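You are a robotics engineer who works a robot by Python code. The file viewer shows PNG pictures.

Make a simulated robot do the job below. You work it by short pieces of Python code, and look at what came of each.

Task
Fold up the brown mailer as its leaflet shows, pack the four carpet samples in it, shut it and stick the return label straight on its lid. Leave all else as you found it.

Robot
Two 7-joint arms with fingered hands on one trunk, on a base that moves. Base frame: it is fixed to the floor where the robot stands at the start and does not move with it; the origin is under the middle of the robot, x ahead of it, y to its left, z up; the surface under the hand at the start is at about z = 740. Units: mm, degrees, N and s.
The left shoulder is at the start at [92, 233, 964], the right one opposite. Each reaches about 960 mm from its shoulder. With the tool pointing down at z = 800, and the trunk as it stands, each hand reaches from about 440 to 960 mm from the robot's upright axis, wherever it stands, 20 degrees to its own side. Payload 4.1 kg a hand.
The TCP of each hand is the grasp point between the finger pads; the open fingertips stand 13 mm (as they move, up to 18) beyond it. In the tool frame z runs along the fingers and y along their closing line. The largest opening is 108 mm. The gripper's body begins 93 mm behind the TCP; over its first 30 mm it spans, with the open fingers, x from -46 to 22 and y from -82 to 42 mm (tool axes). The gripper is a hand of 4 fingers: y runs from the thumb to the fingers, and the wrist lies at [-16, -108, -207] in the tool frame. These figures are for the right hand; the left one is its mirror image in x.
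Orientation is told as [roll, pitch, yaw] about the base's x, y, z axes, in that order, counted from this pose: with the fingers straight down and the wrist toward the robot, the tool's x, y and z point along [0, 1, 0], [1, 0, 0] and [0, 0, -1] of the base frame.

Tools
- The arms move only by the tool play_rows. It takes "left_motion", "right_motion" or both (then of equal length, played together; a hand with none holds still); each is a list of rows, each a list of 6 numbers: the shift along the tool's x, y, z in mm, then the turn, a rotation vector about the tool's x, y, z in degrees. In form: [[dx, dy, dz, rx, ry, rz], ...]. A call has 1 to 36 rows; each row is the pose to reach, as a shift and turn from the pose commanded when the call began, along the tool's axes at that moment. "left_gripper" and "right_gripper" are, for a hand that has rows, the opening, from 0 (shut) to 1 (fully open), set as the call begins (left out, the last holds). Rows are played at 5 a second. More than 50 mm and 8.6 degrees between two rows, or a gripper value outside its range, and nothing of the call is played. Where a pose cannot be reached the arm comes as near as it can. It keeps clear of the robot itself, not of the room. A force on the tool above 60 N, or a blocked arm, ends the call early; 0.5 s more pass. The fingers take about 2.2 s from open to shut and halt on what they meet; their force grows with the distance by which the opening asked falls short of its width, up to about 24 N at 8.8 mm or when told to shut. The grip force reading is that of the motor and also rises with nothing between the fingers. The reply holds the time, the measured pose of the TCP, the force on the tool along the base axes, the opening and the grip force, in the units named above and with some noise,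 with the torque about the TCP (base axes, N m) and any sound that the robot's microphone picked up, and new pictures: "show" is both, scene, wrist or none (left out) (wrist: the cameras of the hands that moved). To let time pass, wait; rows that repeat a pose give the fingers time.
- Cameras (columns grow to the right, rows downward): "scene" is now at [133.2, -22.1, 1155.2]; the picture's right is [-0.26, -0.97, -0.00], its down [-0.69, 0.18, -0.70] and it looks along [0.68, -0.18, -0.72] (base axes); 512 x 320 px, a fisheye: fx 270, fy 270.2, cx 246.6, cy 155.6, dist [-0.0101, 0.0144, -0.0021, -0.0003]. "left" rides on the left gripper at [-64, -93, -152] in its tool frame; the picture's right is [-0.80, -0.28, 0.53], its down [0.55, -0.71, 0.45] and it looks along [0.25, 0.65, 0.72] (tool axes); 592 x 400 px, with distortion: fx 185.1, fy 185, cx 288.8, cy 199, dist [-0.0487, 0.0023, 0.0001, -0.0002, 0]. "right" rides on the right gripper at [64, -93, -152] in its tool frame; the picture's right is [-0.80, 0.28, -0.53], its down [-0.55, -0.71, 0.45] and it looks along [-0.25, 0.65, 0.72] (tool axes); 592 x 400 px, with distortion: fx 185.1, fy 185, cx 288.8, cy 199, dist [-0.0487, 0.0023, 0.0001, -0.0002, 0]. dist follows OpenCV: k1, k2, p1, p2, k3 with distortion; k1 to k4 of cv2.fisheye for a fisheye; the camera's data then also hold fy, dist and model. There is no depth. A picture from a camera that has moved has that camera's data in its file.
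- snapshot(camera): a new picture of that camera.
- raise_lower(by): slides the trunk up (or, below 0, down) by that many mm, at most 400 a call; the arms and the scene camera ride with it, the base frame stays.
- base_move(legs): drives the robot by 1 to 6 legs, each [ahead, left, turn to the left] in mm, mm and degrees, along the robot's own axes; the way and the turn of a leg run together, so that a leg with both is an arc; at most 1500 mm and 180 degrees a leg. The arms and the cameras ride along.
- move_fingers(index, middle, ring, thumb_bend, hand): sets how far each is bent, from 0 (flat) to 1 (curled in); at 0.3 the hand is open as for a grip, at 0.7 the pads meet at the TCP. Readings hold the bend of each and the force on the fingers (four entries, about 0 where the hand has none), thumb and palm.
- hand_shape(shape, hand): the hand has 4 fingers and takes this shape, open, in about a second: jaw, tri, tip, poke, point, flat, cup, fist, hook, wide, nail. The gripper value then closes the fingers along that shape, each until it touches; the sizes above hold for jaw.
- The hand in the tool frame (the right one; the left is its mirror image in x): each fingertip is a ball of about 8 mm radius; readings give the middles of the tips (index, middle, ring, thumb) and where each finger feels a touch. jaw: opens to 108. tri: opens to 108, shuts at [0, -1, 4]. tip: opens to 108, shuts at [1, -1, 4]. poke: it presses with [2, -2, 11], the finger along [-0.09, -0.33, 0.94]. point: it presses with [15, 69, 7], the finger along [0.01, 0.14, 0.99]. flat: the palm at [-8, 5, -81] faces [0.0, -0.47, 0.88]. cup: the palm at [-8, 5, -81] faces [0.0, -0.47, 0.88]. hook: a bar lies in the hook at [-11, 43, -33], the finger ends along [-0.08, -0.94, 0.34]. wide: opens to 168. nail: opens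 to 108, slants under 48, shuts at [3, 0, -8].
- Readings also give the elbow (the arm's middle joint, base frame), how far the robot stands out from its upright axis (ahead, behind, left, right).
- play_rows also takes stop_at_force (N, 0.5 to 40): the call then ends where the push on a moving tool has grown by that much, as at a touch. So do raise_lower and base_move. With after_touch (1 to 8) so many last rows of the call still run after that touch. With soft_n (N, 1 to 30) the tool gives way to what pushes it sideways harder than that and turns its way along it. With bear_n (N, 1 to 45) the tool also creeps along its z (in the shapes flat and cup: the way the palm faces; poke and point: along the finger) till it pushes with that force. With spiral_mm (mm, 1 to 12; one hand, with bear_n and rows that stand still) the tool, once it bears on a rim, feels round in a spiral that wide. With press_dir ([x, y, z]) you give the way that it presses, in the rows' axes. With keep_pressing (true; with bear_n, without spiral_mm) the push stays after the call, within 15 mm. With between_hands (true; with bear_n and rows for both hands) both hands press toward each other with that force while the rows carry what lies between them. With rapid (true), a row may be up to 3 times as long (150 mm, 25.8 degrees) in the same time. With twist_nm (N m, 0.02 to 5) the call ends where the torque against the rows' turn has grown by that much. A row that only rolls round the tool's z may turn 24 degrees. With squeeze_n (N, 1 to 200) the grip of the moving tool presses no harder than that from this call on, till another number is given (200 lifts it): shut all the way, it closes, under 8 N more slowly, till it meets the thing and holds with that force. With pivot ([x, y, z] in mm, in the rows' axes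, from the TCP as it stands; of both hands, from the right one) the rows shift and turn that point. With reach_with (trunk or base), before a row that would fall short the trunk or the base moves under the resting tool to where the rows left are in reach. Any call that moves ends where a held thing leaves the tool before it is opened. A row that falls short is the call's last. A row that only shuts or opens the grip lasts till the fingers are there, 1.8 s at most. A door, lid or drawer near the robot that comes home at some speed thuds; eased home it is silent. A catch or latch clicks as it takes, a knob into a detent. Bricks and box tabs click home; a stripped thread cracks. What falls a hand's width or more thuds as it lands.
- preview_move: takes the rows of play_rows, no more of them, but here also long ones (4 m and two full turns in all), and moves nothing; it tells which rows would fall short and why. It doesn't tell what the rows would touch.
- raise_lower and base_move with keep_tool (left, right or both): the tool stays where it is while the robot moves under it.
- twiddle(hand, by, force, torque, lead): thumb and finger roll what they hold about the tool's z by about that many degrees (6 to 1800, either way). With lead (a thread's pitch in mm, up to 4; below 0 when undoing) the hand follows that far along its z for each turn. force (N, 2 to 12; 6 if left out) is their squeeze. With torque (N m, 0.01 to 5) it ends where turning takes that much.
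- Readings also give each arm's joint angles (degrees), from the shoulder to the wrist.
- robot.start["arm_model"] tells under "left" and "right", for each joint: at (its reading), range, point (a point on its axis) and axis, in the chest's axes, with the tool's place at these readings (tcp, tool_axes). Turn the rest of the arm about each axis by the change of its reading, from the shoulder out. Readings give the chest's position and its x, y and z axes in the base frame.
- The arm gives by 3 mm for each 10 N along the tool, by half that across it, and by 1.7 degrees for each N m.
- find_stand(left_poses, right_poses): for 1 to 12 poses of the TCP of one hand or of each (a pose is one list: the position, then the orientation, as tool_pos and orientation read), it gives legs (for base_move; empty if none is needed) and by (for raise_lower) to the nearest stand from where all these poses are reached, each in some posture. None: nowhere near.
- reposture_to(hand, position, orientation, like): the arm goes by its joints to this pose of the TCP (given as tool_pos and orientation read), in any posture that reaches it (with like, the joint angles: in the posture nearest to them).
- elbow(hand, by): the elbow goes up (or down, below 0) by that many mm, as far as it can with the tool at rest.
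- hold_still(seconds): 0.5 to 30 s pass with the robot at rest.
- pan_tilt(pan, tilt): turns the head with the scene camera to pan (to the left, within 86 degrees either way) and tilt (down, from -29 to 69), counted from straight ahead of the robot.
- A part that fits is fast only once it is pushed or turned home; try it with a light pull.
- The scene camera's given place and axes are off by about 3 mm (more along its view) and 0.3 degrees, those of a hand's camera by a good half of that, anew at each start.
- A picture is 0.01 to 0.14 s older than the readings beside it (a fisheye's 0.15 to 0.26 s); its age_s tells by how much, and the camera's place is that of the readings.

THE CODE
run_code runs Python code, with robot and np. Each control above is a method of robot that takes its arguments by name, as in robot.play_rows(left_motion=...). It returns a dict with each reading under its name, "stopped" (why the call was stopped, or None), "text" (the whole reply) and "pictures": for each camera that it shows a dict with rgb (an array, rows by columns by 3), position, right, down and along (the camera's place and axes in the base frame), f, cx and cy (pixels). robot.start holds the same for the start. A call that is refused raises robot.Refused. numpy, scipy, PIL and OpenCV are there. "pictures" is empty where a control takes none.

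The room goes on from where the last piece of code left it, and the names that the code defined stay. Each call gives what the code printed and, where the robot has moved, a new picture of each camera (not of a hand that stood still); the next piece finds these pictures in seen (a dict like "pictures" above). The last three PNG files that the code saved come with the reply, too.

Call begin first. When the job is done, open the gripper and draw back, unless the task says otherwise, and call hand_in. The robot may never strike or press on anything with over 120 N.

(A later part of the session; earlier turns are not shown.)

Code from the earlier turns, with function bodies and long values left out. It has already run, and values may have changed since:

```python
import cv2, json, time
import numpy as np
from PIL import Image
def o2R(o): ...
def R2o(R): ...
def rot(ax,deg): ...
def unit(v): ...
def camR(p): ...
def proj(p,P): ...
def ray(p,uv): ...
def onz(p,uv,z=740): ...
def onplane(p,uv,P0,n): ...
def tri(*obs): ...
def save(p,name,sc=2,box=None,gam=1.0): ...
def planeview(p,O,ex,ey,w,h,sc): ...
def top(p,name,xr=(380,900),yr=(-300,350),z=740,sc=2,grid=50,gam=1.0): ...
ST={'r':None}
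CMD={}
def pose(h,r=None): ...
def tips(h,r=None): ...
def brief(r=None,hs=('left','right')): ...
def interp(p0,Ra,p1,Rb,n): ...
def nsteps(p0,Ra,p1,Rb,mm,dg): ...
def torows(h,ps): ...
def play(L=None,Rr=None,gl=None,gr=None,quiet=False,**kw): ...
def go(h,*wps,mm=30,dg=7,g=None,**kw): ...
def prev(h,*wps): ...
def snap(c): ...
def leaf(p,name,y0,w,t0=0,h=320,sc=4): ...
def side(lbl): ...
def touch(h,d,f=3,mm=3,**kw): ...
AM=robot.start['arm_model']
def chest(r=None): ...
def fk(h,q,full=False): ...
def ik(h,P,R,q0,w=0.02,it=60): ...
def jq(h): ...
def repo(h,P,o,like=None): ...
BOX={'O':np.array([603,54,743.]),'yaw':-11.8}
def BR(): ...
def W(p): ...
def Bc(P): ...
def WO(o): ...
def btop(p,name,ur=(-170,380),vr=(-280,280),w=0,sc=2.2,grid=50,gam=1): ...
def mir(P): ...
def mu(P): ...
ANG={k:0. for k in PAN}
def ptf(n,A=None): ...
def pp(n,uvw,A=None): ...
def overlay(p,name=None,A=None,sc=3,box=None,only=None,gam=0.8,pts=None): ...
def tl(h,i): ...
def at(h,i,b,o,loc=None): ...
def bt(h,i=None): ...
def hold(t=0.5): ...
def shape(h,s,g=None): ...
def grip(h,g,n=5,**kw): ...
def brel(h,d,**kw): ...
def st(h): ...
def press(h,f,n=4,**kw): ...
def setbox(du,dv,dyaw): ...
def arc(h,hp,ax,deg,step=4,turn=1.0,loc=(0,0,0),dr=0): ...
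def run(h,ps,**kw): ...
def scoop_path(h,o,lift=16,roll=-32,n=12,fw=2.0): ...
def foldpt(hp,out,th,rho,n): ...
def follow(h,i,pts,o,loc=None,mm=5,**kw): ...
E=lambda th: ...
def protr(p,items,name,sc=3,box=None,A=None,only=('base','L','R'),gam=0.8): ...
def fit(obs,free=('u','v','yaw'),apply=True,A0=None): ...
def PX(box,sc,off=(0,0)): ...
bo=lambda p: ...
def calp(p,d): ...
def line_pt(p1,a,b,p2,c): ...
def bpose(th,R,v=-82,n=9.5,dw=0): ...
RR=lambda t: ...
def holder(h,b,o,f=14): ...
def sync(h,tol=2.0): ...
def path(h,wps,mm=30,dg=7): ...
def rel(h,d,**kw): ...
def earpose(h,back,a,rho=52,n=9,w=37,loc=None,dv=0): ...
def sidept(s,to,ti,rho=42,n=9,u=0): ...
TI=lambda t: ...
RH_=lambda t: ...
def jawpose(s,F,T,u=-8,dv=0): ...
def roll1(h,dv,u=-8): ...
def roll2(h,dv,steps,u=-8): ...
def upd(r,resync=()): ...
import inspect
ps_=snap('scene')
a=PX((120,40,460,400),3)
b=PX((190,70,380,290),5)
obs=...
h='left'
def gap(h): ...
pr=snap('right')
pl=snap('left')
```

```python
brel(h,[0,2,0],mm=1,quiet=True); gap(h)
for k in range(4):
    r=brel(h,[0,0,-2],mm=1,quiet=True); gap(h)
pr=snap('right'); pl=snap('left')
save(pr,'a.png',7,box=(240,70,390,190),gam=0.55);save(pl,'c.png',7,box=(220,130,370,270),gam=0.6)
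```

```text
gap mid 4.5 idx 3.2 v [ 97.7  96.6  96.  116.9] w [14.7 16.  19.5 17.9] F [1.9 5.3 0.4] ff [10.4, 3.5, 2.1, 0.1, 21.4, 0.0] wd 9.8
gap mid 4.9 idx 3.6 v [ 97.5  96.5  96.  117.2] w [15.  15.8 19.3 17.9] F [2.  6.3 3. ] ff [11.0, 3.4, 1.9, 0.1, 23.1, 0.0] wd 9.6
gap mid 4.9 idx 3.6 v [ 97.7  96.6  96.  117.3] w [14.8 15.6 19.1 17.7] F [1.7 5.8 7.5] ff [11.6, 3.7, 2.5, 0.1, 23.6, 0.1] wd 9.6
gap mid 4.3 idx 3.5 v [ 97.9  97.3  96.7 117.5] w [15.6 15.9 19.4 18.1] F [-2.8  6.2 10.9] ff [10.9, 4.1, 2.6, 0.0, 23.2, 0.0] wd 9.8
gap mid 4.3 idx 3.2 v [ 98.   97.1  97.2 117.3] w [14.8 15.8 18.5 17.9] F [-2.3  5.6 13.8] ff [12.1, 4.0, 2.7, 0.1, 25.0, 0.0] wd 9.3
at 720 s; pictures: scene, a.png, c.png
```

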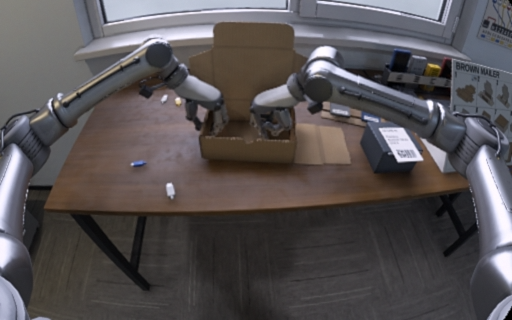

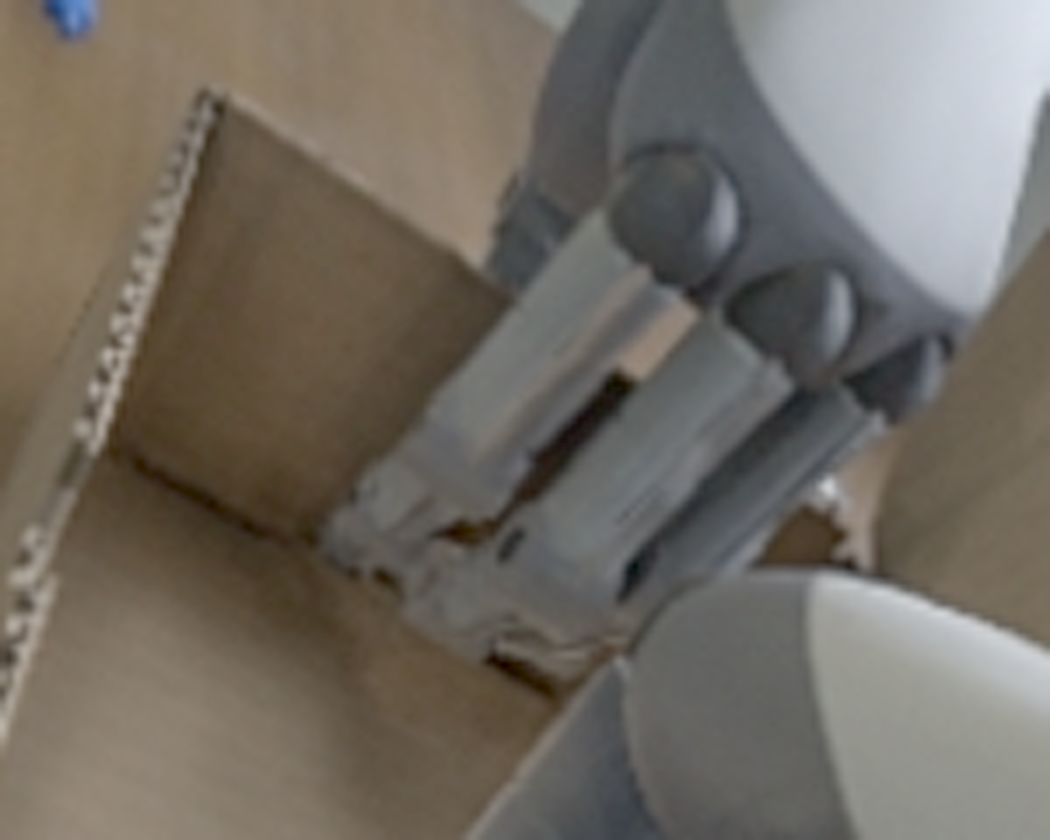

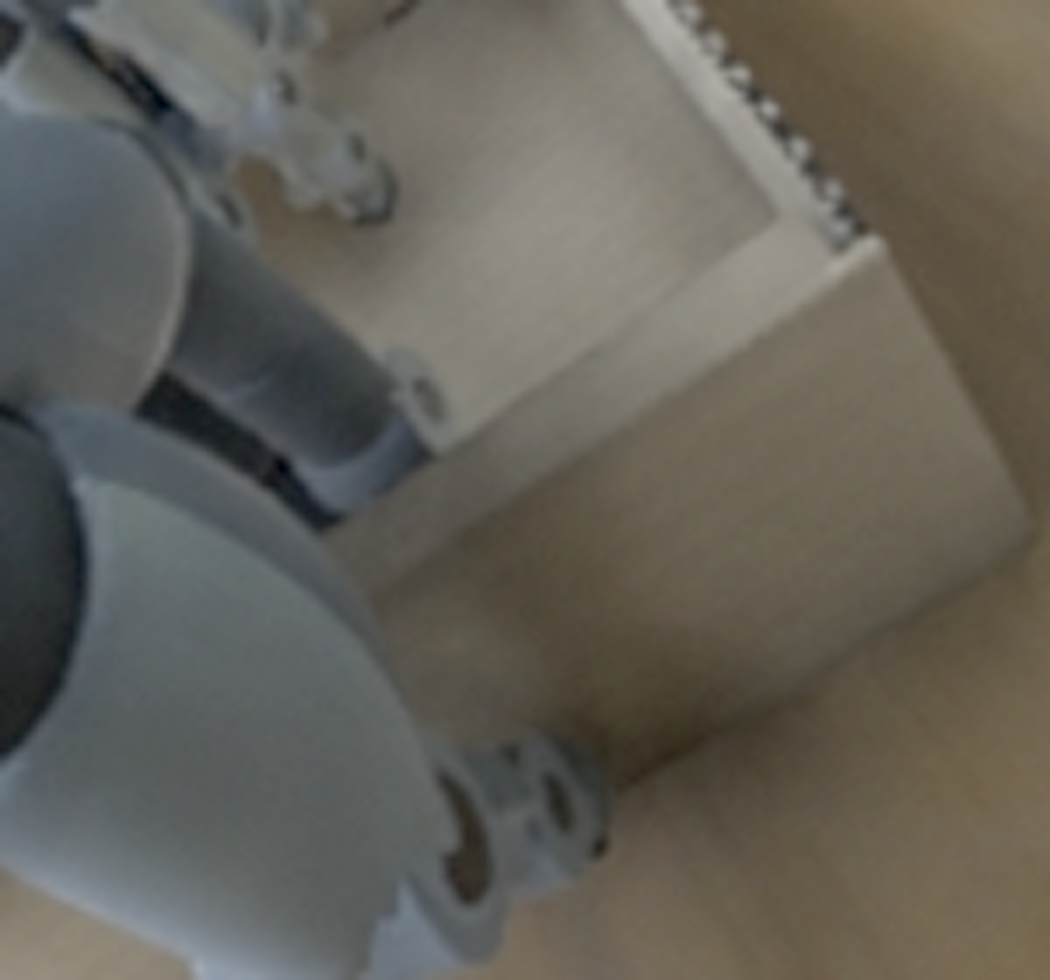

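```python
for f in (16,10,6,3):
    r=grip(h,0.0,n=6,squeeze_n=f); gap(h)
pr=snap('right')
save(pr,'a.png',7,box=(240,70,390,190),gam=0.55)
print(r['text'])
```

```text
gap mid 5.6 idx 3.5 v [ 95.4  93.4  96.2 115. ] w [13.  15.7 17.9 15.9] F [-3.1  6.6 13.5] ff [7.0, 0.9, 2.6, 0.0, 17.3, 0.0] wd 11.0
gap mid 7.2 idx 5.1 v [ 95.6  93.6  96.4 116.7] w [12.5 15.5 17.4 16.8] F [-2.4  4.8 10.7] ff [4.2, 0.2, 1.9, 0.0, 10.5, 0.0] wd 12.0
gap mid 8.2 idx 6.5 v [ 94.8  93.4  94.7 117.4] w [ 9.2 11.  11.8 11. ] F [0.5 2.1 4.1] ff [1.7, 0.0, 0.9, 0.0, 5.6, 0.0] wd 11.7
gap mid 10.9 idx 8.1 v [ 94.4  91.8  94.5 118.6] w [ 8.8  8.4 12.7 10.5] F [0.6 0.9 3.3] ff [2.0, 0.0, 1.0, 0.0, 2.7, 0.0] wd 10.6
time: 726.6
left_tool_pos: [594.9, 151.5, 755.8]
left_orientation: [0.2, 0.1, -95.3]
left_force: [0.7, 0.8, 3.3]
left_mean force: [0.34, 1.38, 3.29]
left_wrist_torque: [-0.03, 0.01, 0.0]
left_width: 10.6
left_finger_force: 2.9
left_shape: jaw
left_bend: [0.68, 0.65, 0.68, 0.67]
left_finger forces: [2.0, 0.0, 1.0, 0.0, 2.7, 0.0]
left_fingertips: [[-8.9, 11.4, 3.9], [11.0, 14.2, 4.4], [28.1, 11.7, 0.2], [-0.4, -12.7, 2.3]]
left_touch: [[-7.3, 9.2, 9.0], -, [27.4, 4.5, 0.2], [-1.6, -4.5, 3.0]]
left_joint angles: [63.5, 50.3, -49.8, 98.3, 100.8, -71.5, -35.9]
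left_elbow: [377.5, 495.9, 925.0]
right_tool_pos: [577.8, 9.1, 753.3]
right_orientation: [-0.1, -0.8, 70.7]
right_force: [-0.6, 2.0, 23.6]
right_mean force: [1.82, 2.48, 23.17]
right_still pressing with: 22
right_wrist_torque: [0.1, 0.12, 0.01]
right_width: 0.1
right_finger_force: 0.0
right_shape: poke
right_bend: [0.72, 0.93, 0.95, 1.0]
right_finger forces: [24.0, 0.1, 0.0, 0.0, 0.0, 0.1]
right_fingertips: [[3.1, -1.0, 2.2], [-10.2, -4.4, -51.1], [-27.5, -8.0, -59.2], [6.3, -4.1, -44.2]]
right_touch: [[6.6, 0.9, 10.6], -, -, -]
right_joint angles: [70.3, 44.6, -62.6, 104.5, 84.7, -57.0, -4.5]
right_elbow: [333.9, -368.7, 940.6]
left joints allow a turn about the tool's z of: [150.0, -180.0]
trunk travel left (down, up): [-489.0, 451.0]
robot x, y, heading: [-59.9, 75.5, -4.9]
stands out: [712.0, 289.0, 537.0, 477.0]
chest position: [-53.5, 79.2, 983.4]
chest axes: [[0.9964, -0.0842, -0.0044], [0.0842, 0.9964, -0.0024], [0.0046, 0.002, 1.0]]
head pan, tilt: [3.0, 45.0]
stops so far: 4
at 727 s; pictures: scene, left, a.png
```

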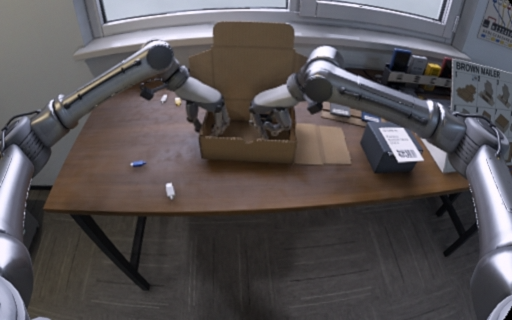

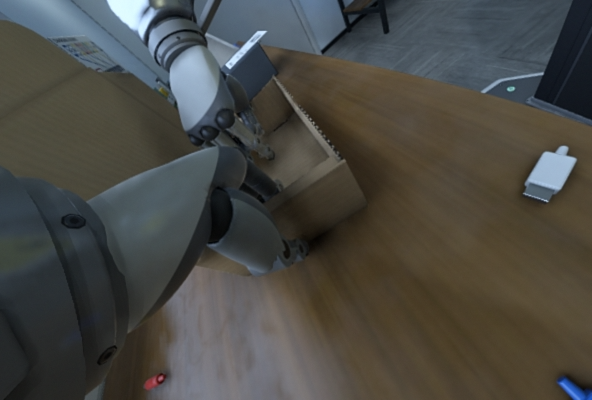

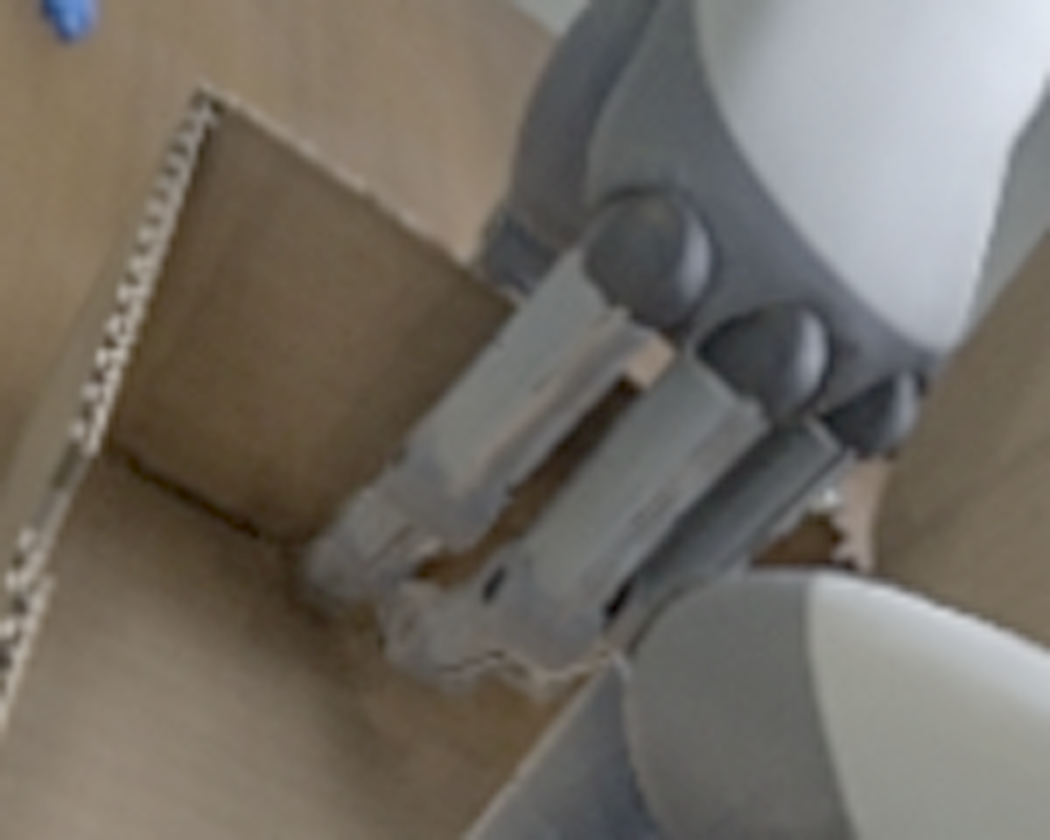

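```python
brel(h,[0,0,2],mm=1,quiet=True)
r=grip(h,0.2,n=6); gap(h)
r=grip(h,0.35,n=6); gap(h)
pr=snap('right')
save(pr,'a.png',7,box=(240,70,390,190),gam=0.55)
```

```text
gap mid 19.6 idx 19.5 v [ 87.9  88.   88.8 123.5] w [ 9.3  9.7 12.6 11. ] F [-1.6 -2.2  1.8] ff [1.5, 0.0, 0.4, 0.0, 0.0, 0.1] wd 18.4
gap mid 38.3 idx 38.1 v [ 78.4  78.4  78.4 132.6] w [ 9.2  8.1 12.5 11.4] F [-0.9 -0.8 -0.5] ff [0.0, 1.0, 0.0, 0.1, 0.0, 0.0] wd 38.3
at 732 s; pictures: scene, right, left, a.png
```

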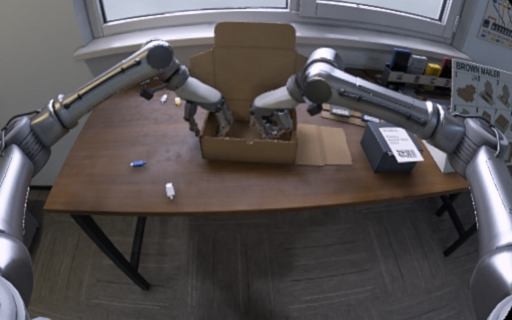

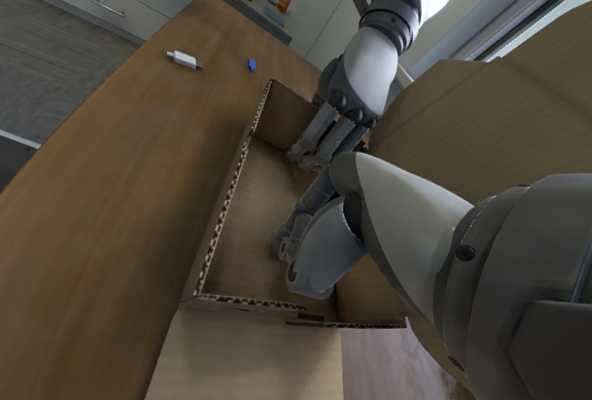

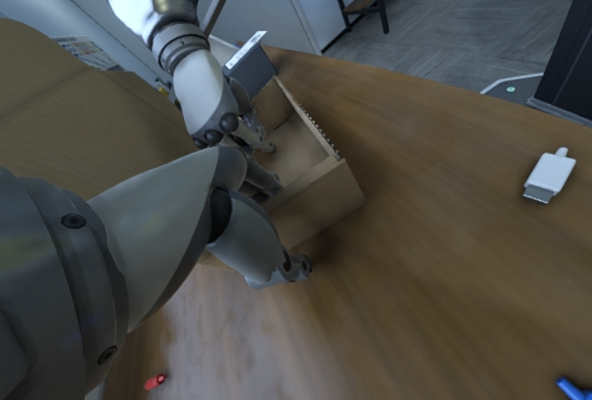

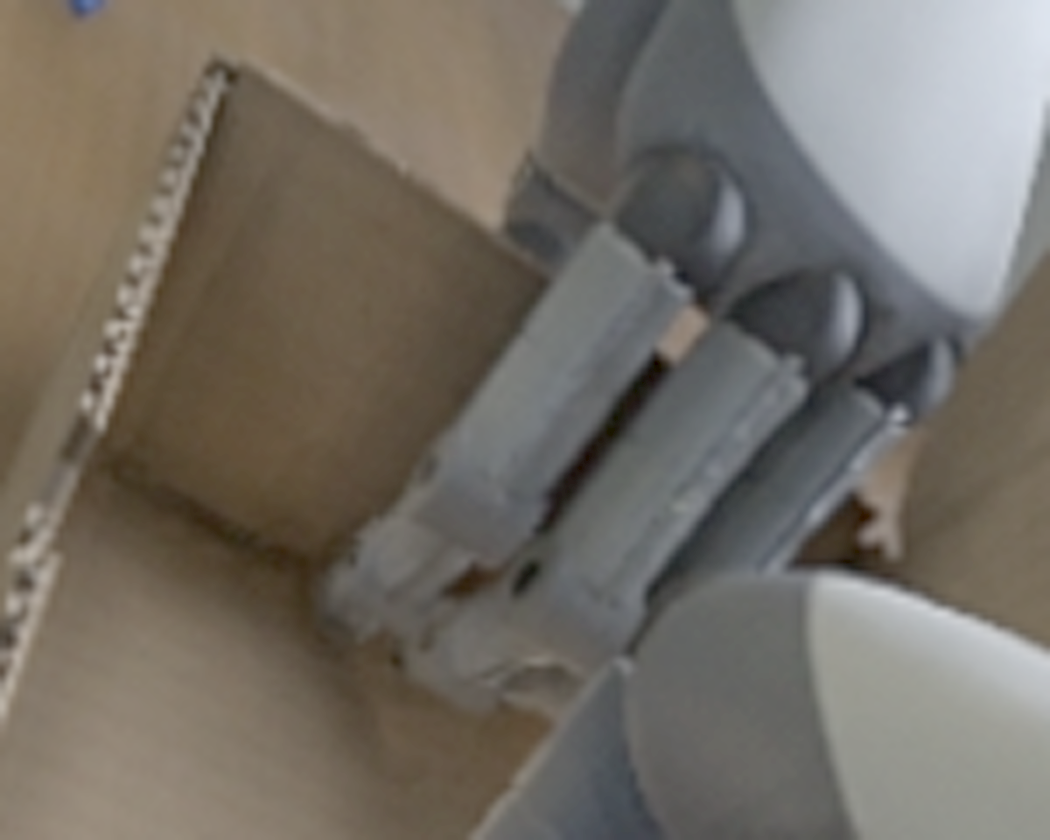

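```python
brel(h,[0,0,8],mm=4,g=0.5,quiet=True,squeeze_n=200); gap(h)
go(h,(W([0,100,36]),None),mm=3,g=0.7,quiet=True); gap(h)
go(h,(W([0,95,55]),None),mm=4,g=0.8,quiet=True); gap(h)
go(h,(W([0,95,110]),None),mm=8,quiet=True); gap(h)
pr=snap('right');pl=snap('left')
save(pr,'a.png',7,box=(240,60,390,190),gam=0.55);save(pl,'c.png',5,box=(200,100,420,320),gam=0.6)
```

```text
gap mid 55.5 idx 54.0 v [ 72.6  71.3  73.4 142.7] w [16.6 16.7 19.6 18.1] F [-0.1 -0.4 -0.2] ff [0.2, 0.2, 0.0, 0.0, 0.0, 0.0] wd 54.9
gap mid 73.7 idx 73.6 v [ 56.3  56.5  54.7 146.1] w [33.  33.1 35.9 33.8] F [-0.5 -0.2 -0.1] ff [0.1, 0.0, 0.0, 0.2, 0.0, 0.1] wd 75.0
gap mid 85.4 idx 84.5 v [ 45.   44.3  43.8 145.6] w [52.  52.1 55.6 53.2] F [-0.4  0.6 -1.1] ff [0.1, 0.0, 0.0, 0.0, 0.0, 0.1] wd 86.3
gap mid 85.4 idx 84.5 v [ 46.   45.3  44.8 146.6] w [104.4 104.4 107.9 105.6] F [-0.4  0.5  1.3] ff [0.0, 0.0, 0.1, 0.1, 0.0, 0.0] wd 86.3
at 738 s; pictures: scene, right, left, a.png, c.png
```

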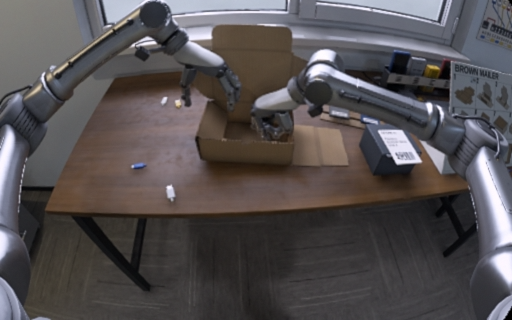

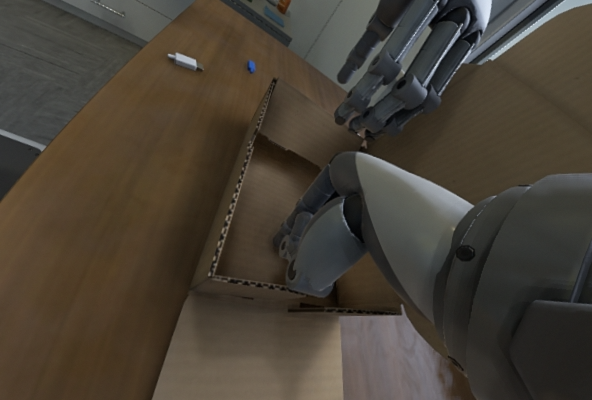

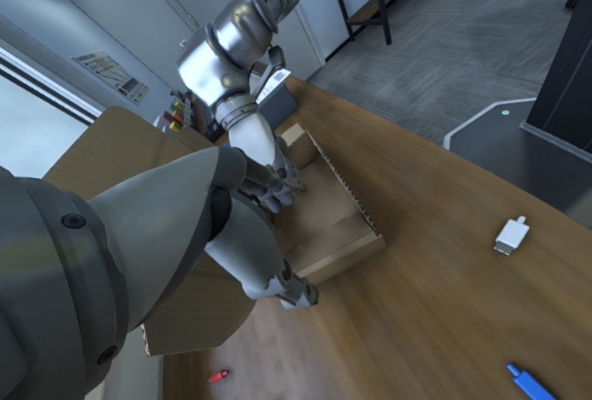

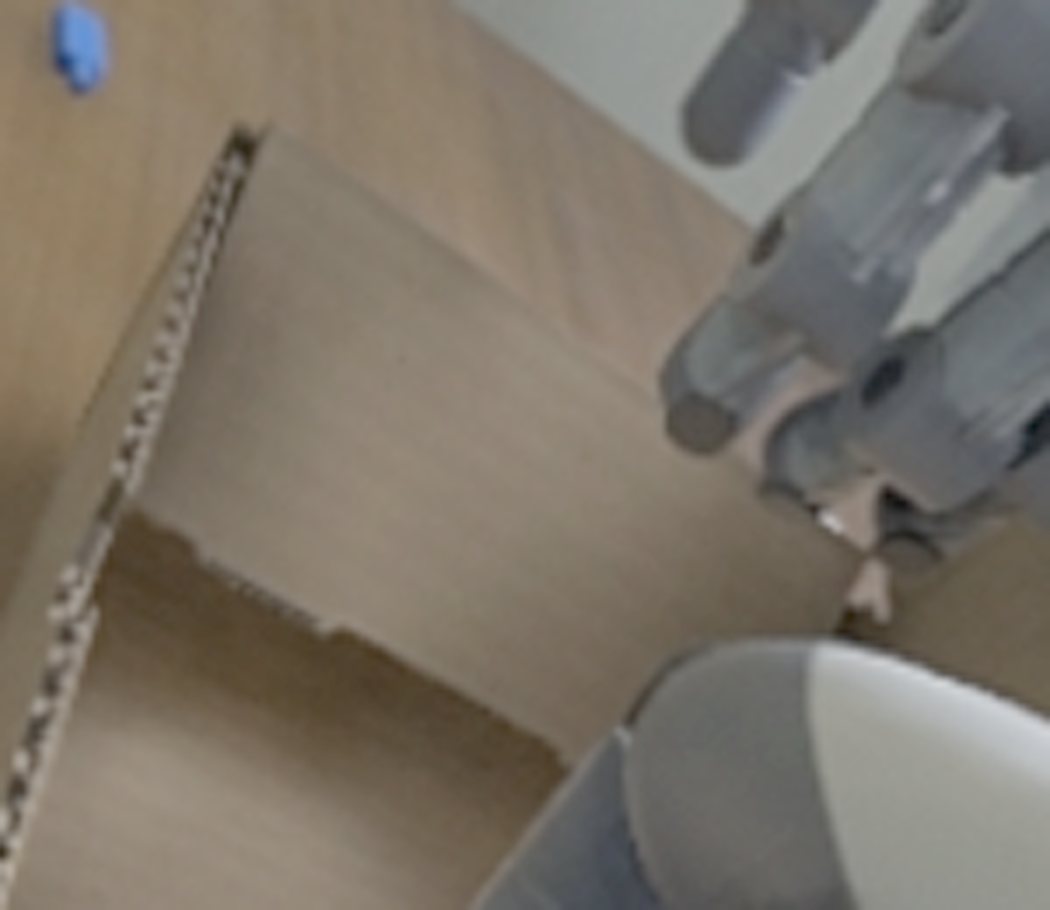

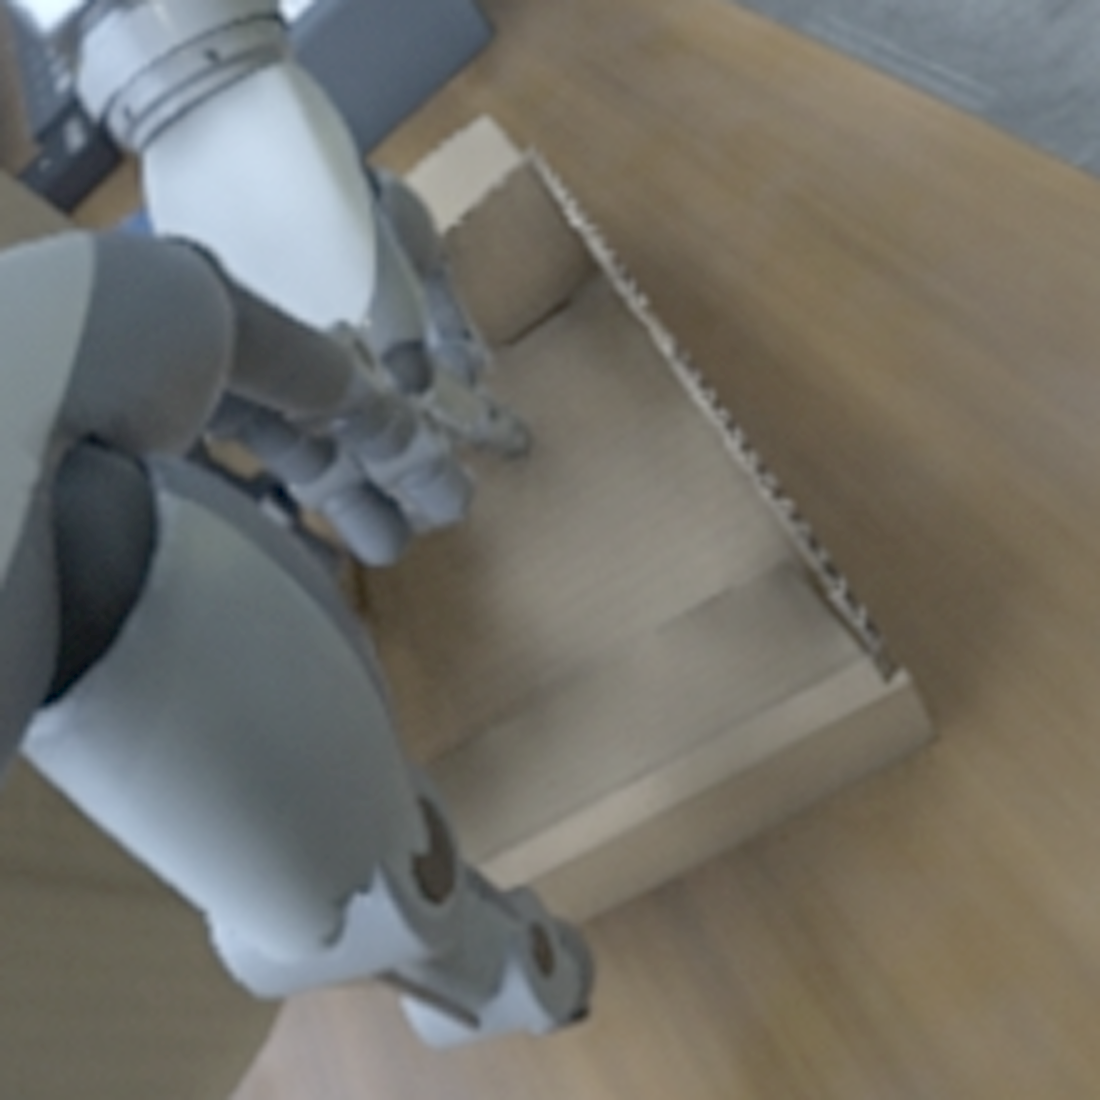

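```python
CAML=np.array([-64,-93,-152.]);CAMR=np.array([64,-93,-152.])
def campose(h,cb,o):
    R=WO(o); return W(cb)-R@(CAML if h=='left' else CAMR),R
for o in ([0,-45,0],[0,-40,-20],[0,-35,-10],[0,-30,0]):
    for cb in ([-130,112,85],[-125,112,100]):
        P_,R_=campose('left',cb,o); q,e=ik('left',P_,R_,jq('left')); f=fk('left',q,True)
        print(o,cb,'tcp',Bc(P_),'q',q,'err %.1f'%e,'wrist',f[2][5],'elbow',f[2][3])
print(np.array(AM['left']['range']))
```

```text
[0, -45, 0] [-130, 112, 85] tcp [ 43.2 176.   43.3] q [ 17.6  -3.7  -6.5 118.4 -14.1 -54.3   8.9] err 0.0 wrist [423.9 255.9 856.2] elbow [172.3 264.1 633. ]
[0, -45, 0] [-125, 112, 100] tcp [ 48.2 176.   58.3] q [ 19.7  -2.1  -7.  118.5 -14.  -56.6  10.6] err 0.0 wrist [428.9 255.4 871.2] elbow [187.  271.6 637.8]
[0, -40, -20] [-130, 112, 85] tcp [ 50.6 114.4  28.3] q [ 21.    8.3 -12.  117.7  10.5 -57.7   5.4] err 0.0 wrist [457.8 263.7 860.4] elbow [206.  334.9 644.8]
[0, -40, -20] [-125, 112, 100] tcp [ 55.6 114.4  43.3] q [ 23.4  15.  -16.4 117.6   9.9 -56.9  14.1] err 0.0 wrist [462.8 263.2 875.4] elbow [225.5 373.  659.6]
[0, -35, -10] [-130, 112, 85] tcp [ 42.  146.7  13.8] q [ 22.4  23.8 -25.  118.   -1.7 -61.   33.8] err 0.1 wrist [444.7 260.2 864.3] elbow [222.2 426.7 672.3]
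[0, -35, -10] [-125, 112, 100] tcp [ 47.  146.7  28.8] q [ 24.1  23.5 -24.  118.2  -0.3 -63.   32.9] err 0.0 wrist [449.7 259.7 879.3] elbow [233.2 422.6 677.3]
[0, -30, 0] [-130, 112, 85] tcp [ 26.5 176.   -0.1] q [ 23.8  29.7 -30.7 119.3  -6.8 -71.4  47.5] err 0.1 wrist [432.9 255.  868. ] elbow [230.6 458.6 690.8]
[0, -30, 0] [-125, 112, 100] tcp [ 31.5 176.   14.9] q [ 25.3  28.7 -29.1 119.6  -5.3 -73.2  45.4] err 0.0 wrist [437.8 254.5 883. ] elbow [239.8 450.8 693.1]
[[ -66.  170.]
 [ -23.  147.]
 [-147.  147.]
 [   2.  144.]
 [-164.  164.]
 [-115.  115.]
 [-172.  172.]]
at 738 s; pictures: none, as the robot has not moved
```

```python
go(h,(W([0,150,130]),None),mm=20,g=0.3,quiet=True)
P_,R_=campose('left',[-130,112,112],[0,-28,0])
print(Bc(P_))
go(h,(W([0,180,130]),WO([0,-14,-45])),(P_+[0,0,70],R_),mm=20,dg=6)
print(jq(h),ST['r']['left_elbow'])
```

```text
[ 23.5 176.   21.5]
t=743.8 
  left [626.0, 217.0, 833.4] [0.0, -28.1, -6.0] F [0.1, -1.1, -0.3] w 32.9 g 0.0 ff [0.0, 0.0, 0.1, 0.0, 0.0, 0.0]
   > right_touch: [[5.3, 1.7, 10.6], -, -, -]
   > left joints allow a turn about the tool's z of: [290.0, -90.0]
   > stops so far: 4
[ 43.5  51.4 -45.6 127.4   9.5 -80.6  69. ] [307.0, 539.1, 842.3]
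at 744 s; pictures: scene, left
```

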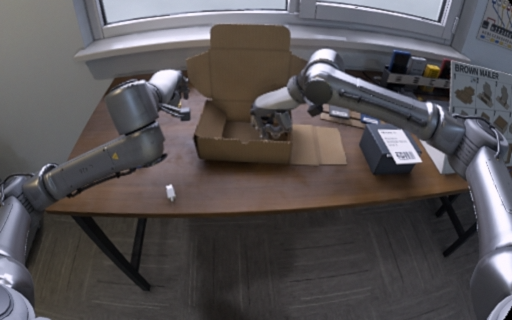

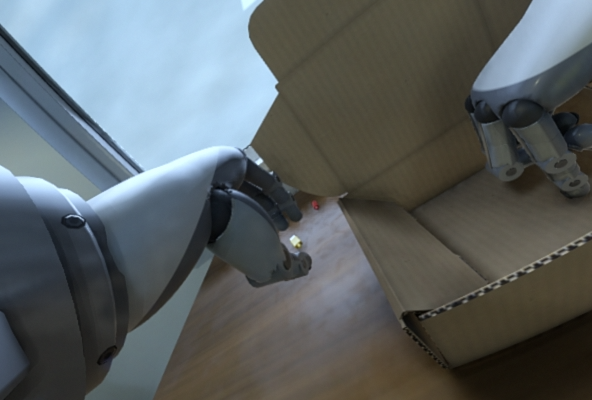

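```python
go(h,(P_+BR()@[0,6,12],R_),mm=10,stop_at_force=4)
print(jq(h),ST['r']['left_elbow'])
hold(); pl=snap('left'); save(pl,'a.png',4,box=(330,150,592,400),gam=0.6)
im=planeview(pl,W([-73,150,100]),BR()@[0,-1,0],[0,0,-1],110,110,8); im=(255*(im/255.)**.55).astype(np.uint8)
for v in range(50,151,10):
    for w in range(0,101,10): cv2.drawMarker(im,((150-v)*8,(100-w)*8),(0,255,255),0,6,1)
    cv2.putText(im,str(v),((150-v)*8,12),0,.4,(255,255,0))
for w in range(0,101,10): cv2.putText(im,str(w),(0,(100-w)*8),0,.4,(255,255,0))
Image.fromarray(im).save('b.png')
```

```text
t=746.5 
  left [625.1, 224.6, 776.2] [0.0, -28.1, -6.0] F [0.3, 1.0, -0.3] w 32.9 g 0.0 ff [0.1, 0.0, 0.0, 0.0, 0.0, 0.1]
   > right_touch: [[5.7, 1.6, 9.8], -, -, -]
   > left joints allow a turn about the tool's z of: [80.0, -100.0]
   > stops so far: 4
[ 37.3  50.6 -47.9 124.2   2.3 -74.4  70.5] [286.2, 547.1, 806.9]
at 747 s; pictures: scene, left, a.png, b.png
```

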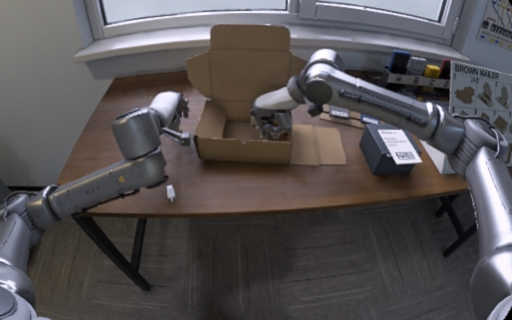

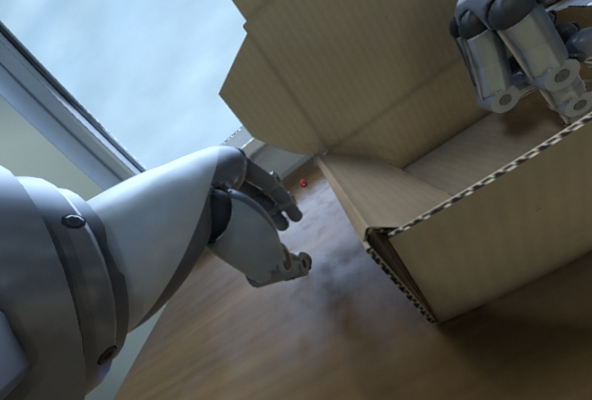

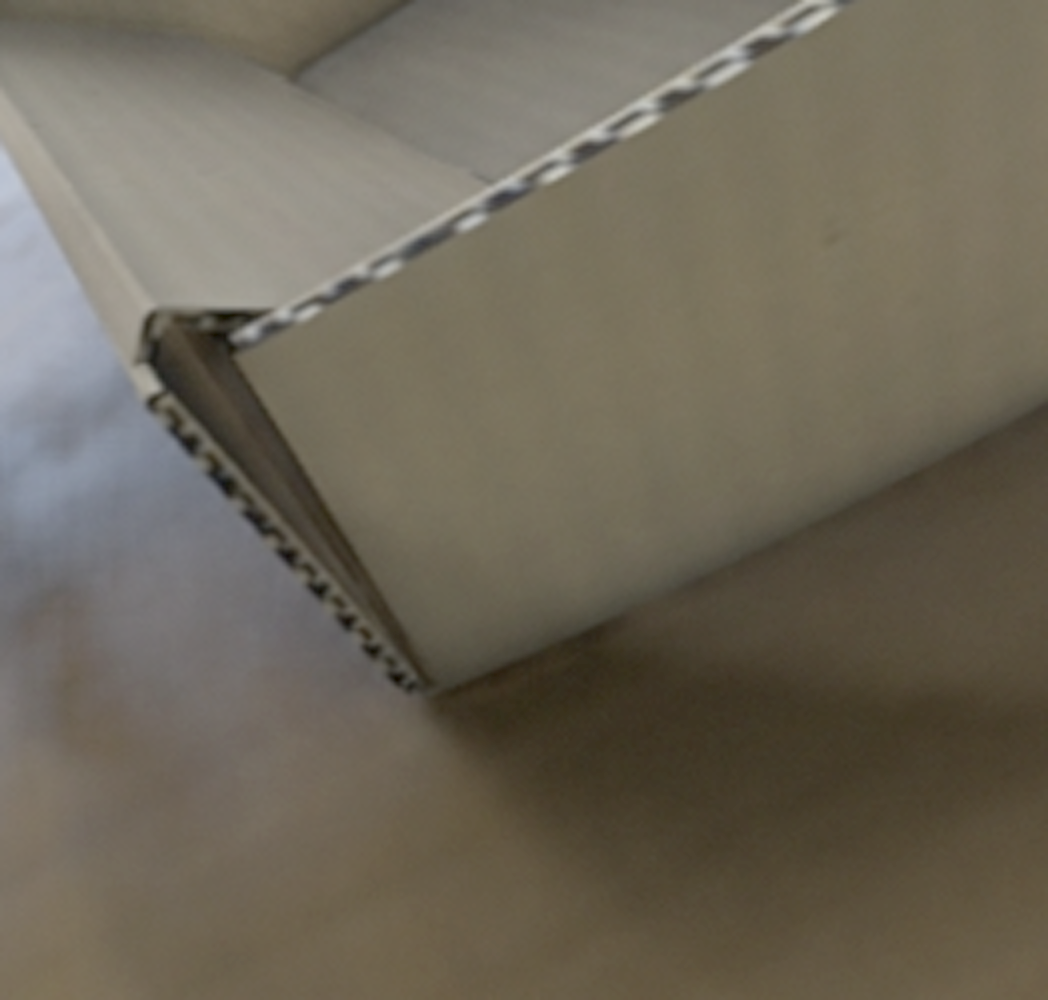

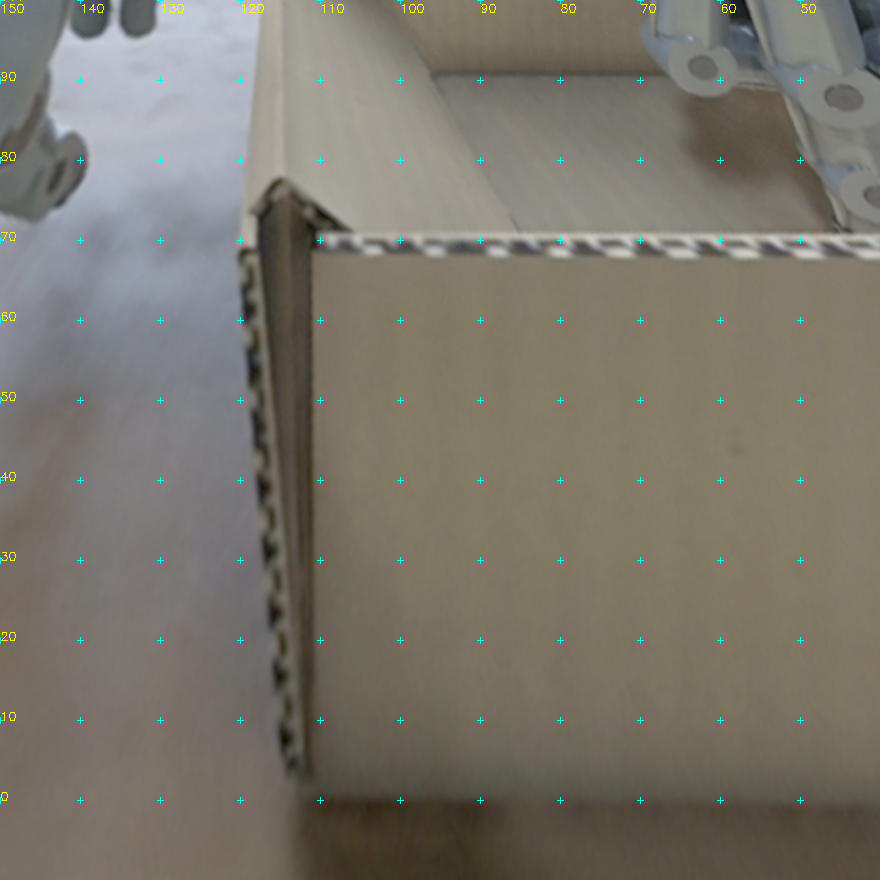

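```python
pr=snap('right')
setbox(0,6.5,0); ANG.update(L=85,Ls=46,Li=90)
overlay(pr,'a.png',sc=3,box=(120,40,460,400),only=['base','F','L','Ls','Li','R','FR','BR','B'])
overlay(pl,'b.png',sc=3,box=(270,50,592,350),only=['base','F','L','Ls','Li','B'])
```

```text
{'O': array([583.4,  52.7, 743. ]), 'yaw': np.float64(-5.919826566684224)}
at 747 s; pictures: a.png, b.png
```

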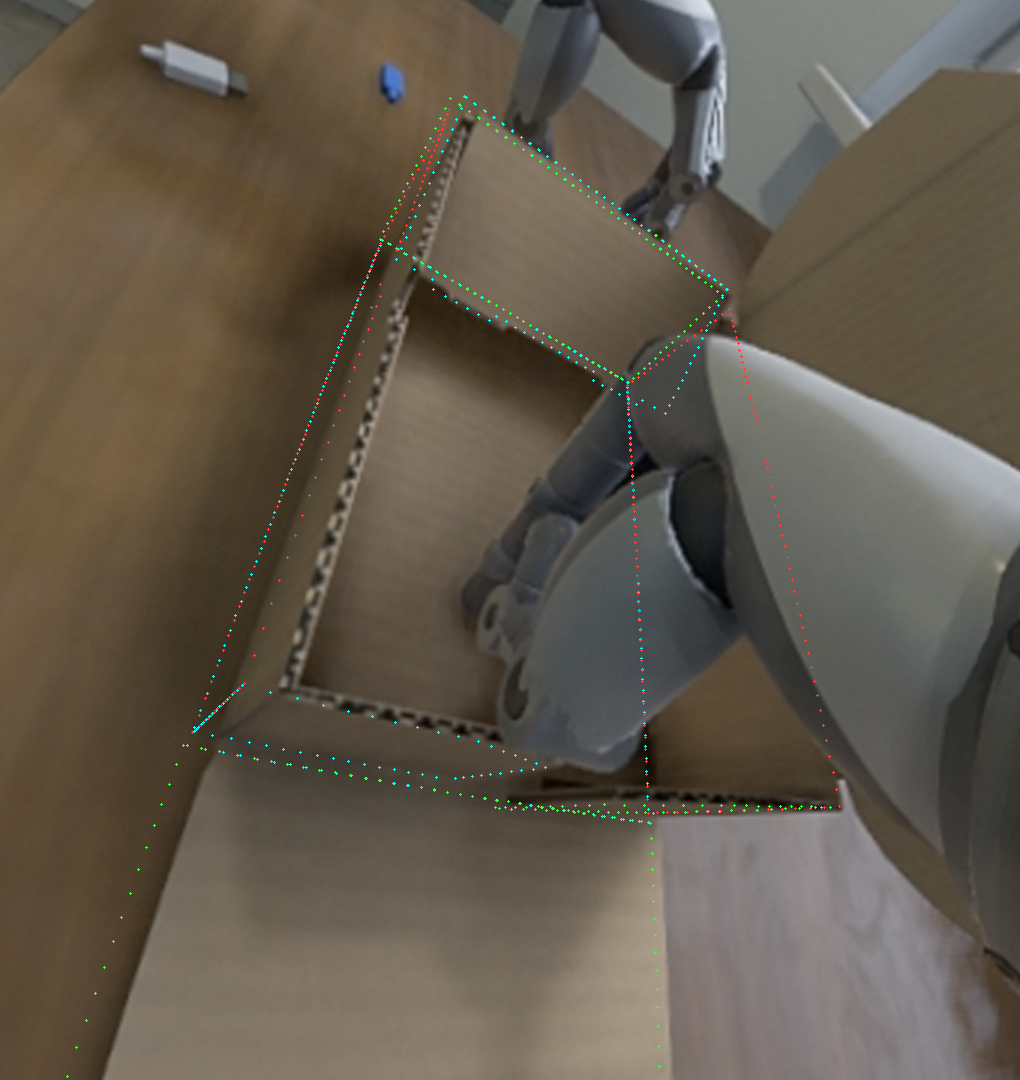

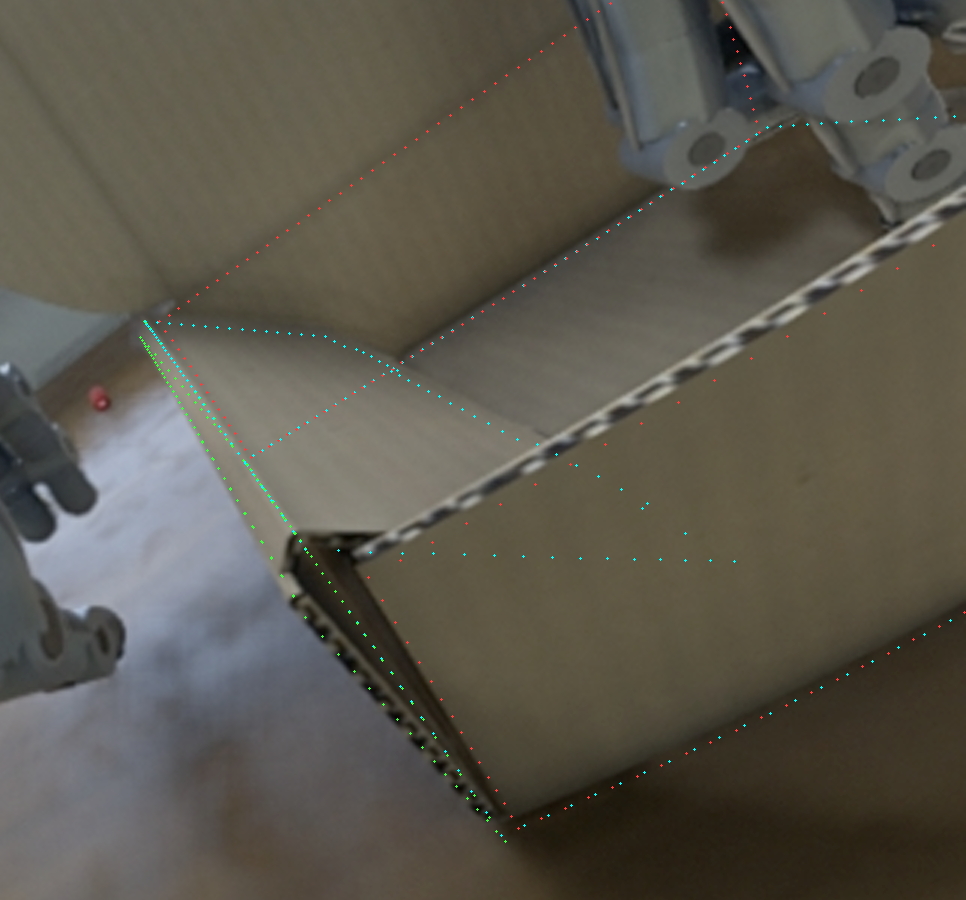

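```python
a=PX((120,40,460,400),3); b=PX((270,50,592,350),3)
obs=[(pr,a(287,688),'F',(-142,-104)),(pr,a(218,742),'base',(-75.5,-107)),(pr,a(465,120),'F',(-142,104)),(pr,a(840,806),'B',(142.5,-104)),
(pl,b(497,822),'L',(-75.5,107)),(pl,b(297,598),'L',(-75.5,175)),(pl,b(358,556),'F',(-142,104)),(pl,b(142,325),'L',(75.5,175))]
fit(obs,free=('u','v','yaw','F','L'))
print(bt('right'))
for o in ([0,-30,15],[0,-30,30],[0,-25,20]):
    P_,R_=at('right',0,[-55,103,80],o); q,e=ik('right',P_,R_,jq('right')); f=fk('right',q,True)
    print(o,'q',q,'err %.1f'%e,'wrist',f[2][5],'elbow',f[2][3])
```

```text
{'u': 4.7, 'v': 0.5, 'yaw': 0.2, 'F': 91.3, 'L': 86.8} res mm [0.4 3.  1.1 2.3 1.5 1.8 1.8 2.7]
{'O': array([588.1,  52.7, 743. ]), 'yaw': np.float64(-5.759698632391016)}
[[ -9.5 -47.    9. ]
 [  2.  -53.9  62.8]
 [ 17.9 -61.5  70.9]
 [-14.3 -49.8  55.9]]
[0, -30, 15] q [ 57.5  12.5 -64.4 114.6  -5.1 -95.6  71.4] err 0.0 wrist [351.6 110.2 950.8] elbow [ 335.8 -190.5  798.7]
[0, -30, 30] q [ 50.2  14.1 -56.  117.9   0.4 -80.9  54.9] err 0.0 wrist [371.2  62.2 950.8] elbow [ 309.  -212.6  764.2]
[0, -25, 20] q [ 57.9  13.8 -60.9 115.7   3.3 -93.2  67. ] err 0.0 wrist [368.2  96.6 967.6] elbow [ 338.7 -198.5  804.9]
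at 747 s; pictures: none, as the robot has not moved
```

```python
go(h,(W([20,185,130]),None),mm=15,quiet=True)
go(h,(W([5,170,135]),WO([0,-14,-45])),(W([5,120,125]),WO([0,0,-90])),mm=20,dg=6,g=0.55)
print(jq(h),ST['r']['left_elbow'])
w,g=jawpose(1,(58,48),(124,44),10,0); go(h,(w[0]+[0,0,45],w[1]),w,mm=8,g=float(g),quiet=True); gap(h)
roll2(h,0,[((62,42),(119,40)),((70,33.5),(118.5,32)),((80,27),(118.5,26)),((87,23),(118,23))],u=10)
gap(h)
```

```text
t=753.2 
  left [604.8, 170.2, 869.7] [0.0, -0.2, -95.7] F [-0.1, 0.1, -0.5] w 58.8 g 0.1 ff [0.1, 0.0, 0.0, 0.1, 0.0, 0.0]
   > right_touch: [[6.1, -0.9, 10.4], -, -, -]
   > left joints allow a turn about the tool's z of: [130.0, -230.0]
   > stops so far: 4
[ 70.7  52.6 -43.6  94.9 108.  -80.9 -34.6] [381.2, 498.0, 982.2]
gap mid 49.0 idx 50.2 v [ 56.6  57.9  56.5 122.9] w [44.8 46.2 50.2 43.4] F [-0.5  0.9  0.5] ff [0.1, 0.0, 0.0, 0.0, 0.6, 0.0] wd 49.9
left tips(box) idx [ 1.8 73.4 44.1] th [ 11.4 116.3  42.7] F(box) [ 0.9  8.5 -1.7] ff [0.7, 0.0, 0.0, 0.0, 9.0, 0.0] w 38.7 [[-7.3, 14.9, 5.8], None, None, [0.7, -17.3, 2.0]]
left tips(box) idx [ 5.9 83.7 34.9] th [ 14.4 116.   34. ] F(box) [3.8 8.5 3.2] ff [0.8, 0.0, 0.0, 0.0, 9.7, 0.1] w 28.8 [[-8.6, 9.0, 3.8], None, None, [0.0, -12.4, 2.0]]
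left tips(box) idx [ 6.3 92.5 33.2] th [ 10.7 116.6  33.5] F(box) [ 2.8 12.2  7.4] ff [1.5, 0.0, 0.0, 0.0, 13.1, 0.0] w 23.8 [[-6.6, 4.9, 2.5], None, None, [-0.9, -7.2, 0.8]]
left tips(box) idx [ 5.7 98.2 32.1] th [ 13.1 117.4  32.9] F(box) [ 2.5 12.1 12. ] ff [5.5, 0.8, 0.1, 0.1, 18.7, 0.0] w 18.8 [[-7.7, 4.2, 1.0], [10.4, 3.8, 1.2], None, [-0.8, -4.6, 0.9]]
gap mid 5.3 idx 3.2 v [ 98.2  96.2  93.5 117.4] w [32.1 32.4 32.7 32.9] F [ 2.5 12.1 12. ] ff [5.5, 0.8, 0.1, 0.1, 18.7, 0.0] wd 18.8
at 760 s; pictures: scene, left
```

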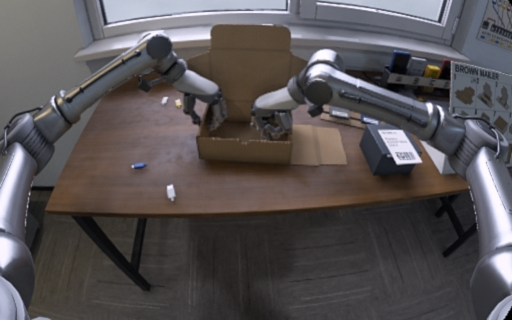

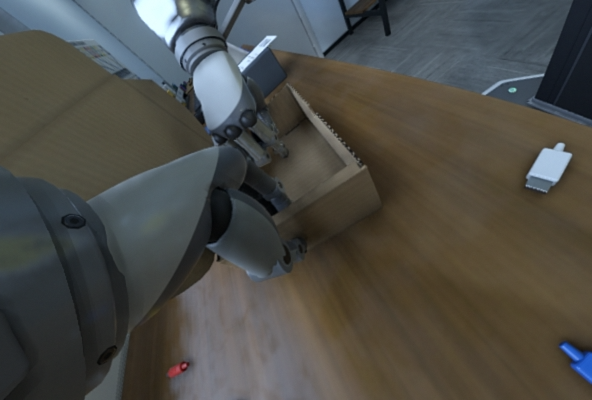

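```python
go(h,(W([10,108,34]),WO([0,0,-90])),mm=2,g=0.25,quiet=True); gap(h)
go(h,(W([10,108,20]),None),mm=2,quiet=True); gap(h)
go(h,(W([10,107,20]),None),mm=2,quiet=True)
grip(h,0.0,n=8,squeeze_n=4); gap(h)
CMD['right']=pose('right')
rel('right',[0,0,15],mm=5,quiet=True); gap(h)
go('right',at('right',0,[-20,-30,110],[0,0,78]),mm=15,quiet=True)
go('right',at('right',0,[-70,20,125],[0,-15,40]),at('right',0,[-58,80,110],[0,-30,10]),mm=15,dg=6)
print(jq('right'),ST['r']['right_elbow']); gap(h)
```

```text
gap mid 15.0 idx 14.2 v [ 92.6  91.9  89.9 122.9] w [32.6 32.6 35.2 33.6] F [-0.  -1.6 -1.1] ff [1.1, 0.5, 0.1, 0.0, 0.0, 0.1] wd 26.4
gap mid 15.0 idx 11.9 v [ 97.1  94.1  91.9 125. ] w [20.2 20.1 21.5 21. ] F [ 0.4 -1.3  0.2] ff [1.0, 0.0, 0.1, 0.0, 0.1, 0.1] wd 27.4
gap mid 13.0 idx 12.5 v [ 92.5  92.   92.6 121. ] w [16.6 15.9 19.5 17.5] F [ 0.3  1.3 -0.6] ff [0.6, 0.6, 0.1, 0.0, 2.0, 0.0] wd 15.5
gap mid 10.0 idx 9.0 v [ 93.9  92.9  93.5 118.9] w [17.2 15.4 19.4 17.9] F [-0.9  1.6  0.7] ff [0.2, 0.6, 0.3, 0.0, 2.4, 0.1] wd 15.0
t=772.4 
  right [535.6, 136.1, 856.6] [-0.4, -30.0, 4.6] F [-0.7, -0.5, -0.2] w 0.1 g 0.1 ff [0.0, 0.0, 0.1, 0.0, 0.0, 0.0]
   > left_touch: [[-8.4, 4.0, 3.8], [9.1, 3.5, 4.0], [27.9, 3.7, 1.6], [-1.0, -5.7, 3.5]]
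   > right joints allow a turn about the tool's z of: [20.0, -100.0]
   > stops so far: 4
[  72.3   20.8  -73.8  121.4    7.1 -104.2   89.3] [379.0, -221.5, 897.1]
gap mid 6.2 idx 6.4 v [ 94.7  94.9  95.4 117.1] w [15.  14.7 18.3 16.2] F [-0.8  0.4  1.1] ff [0.8, 1.2, 0.6, 0.0, 3.2, 0.1] wd 8.7
at 772 s; pictures: scene, right, left
```

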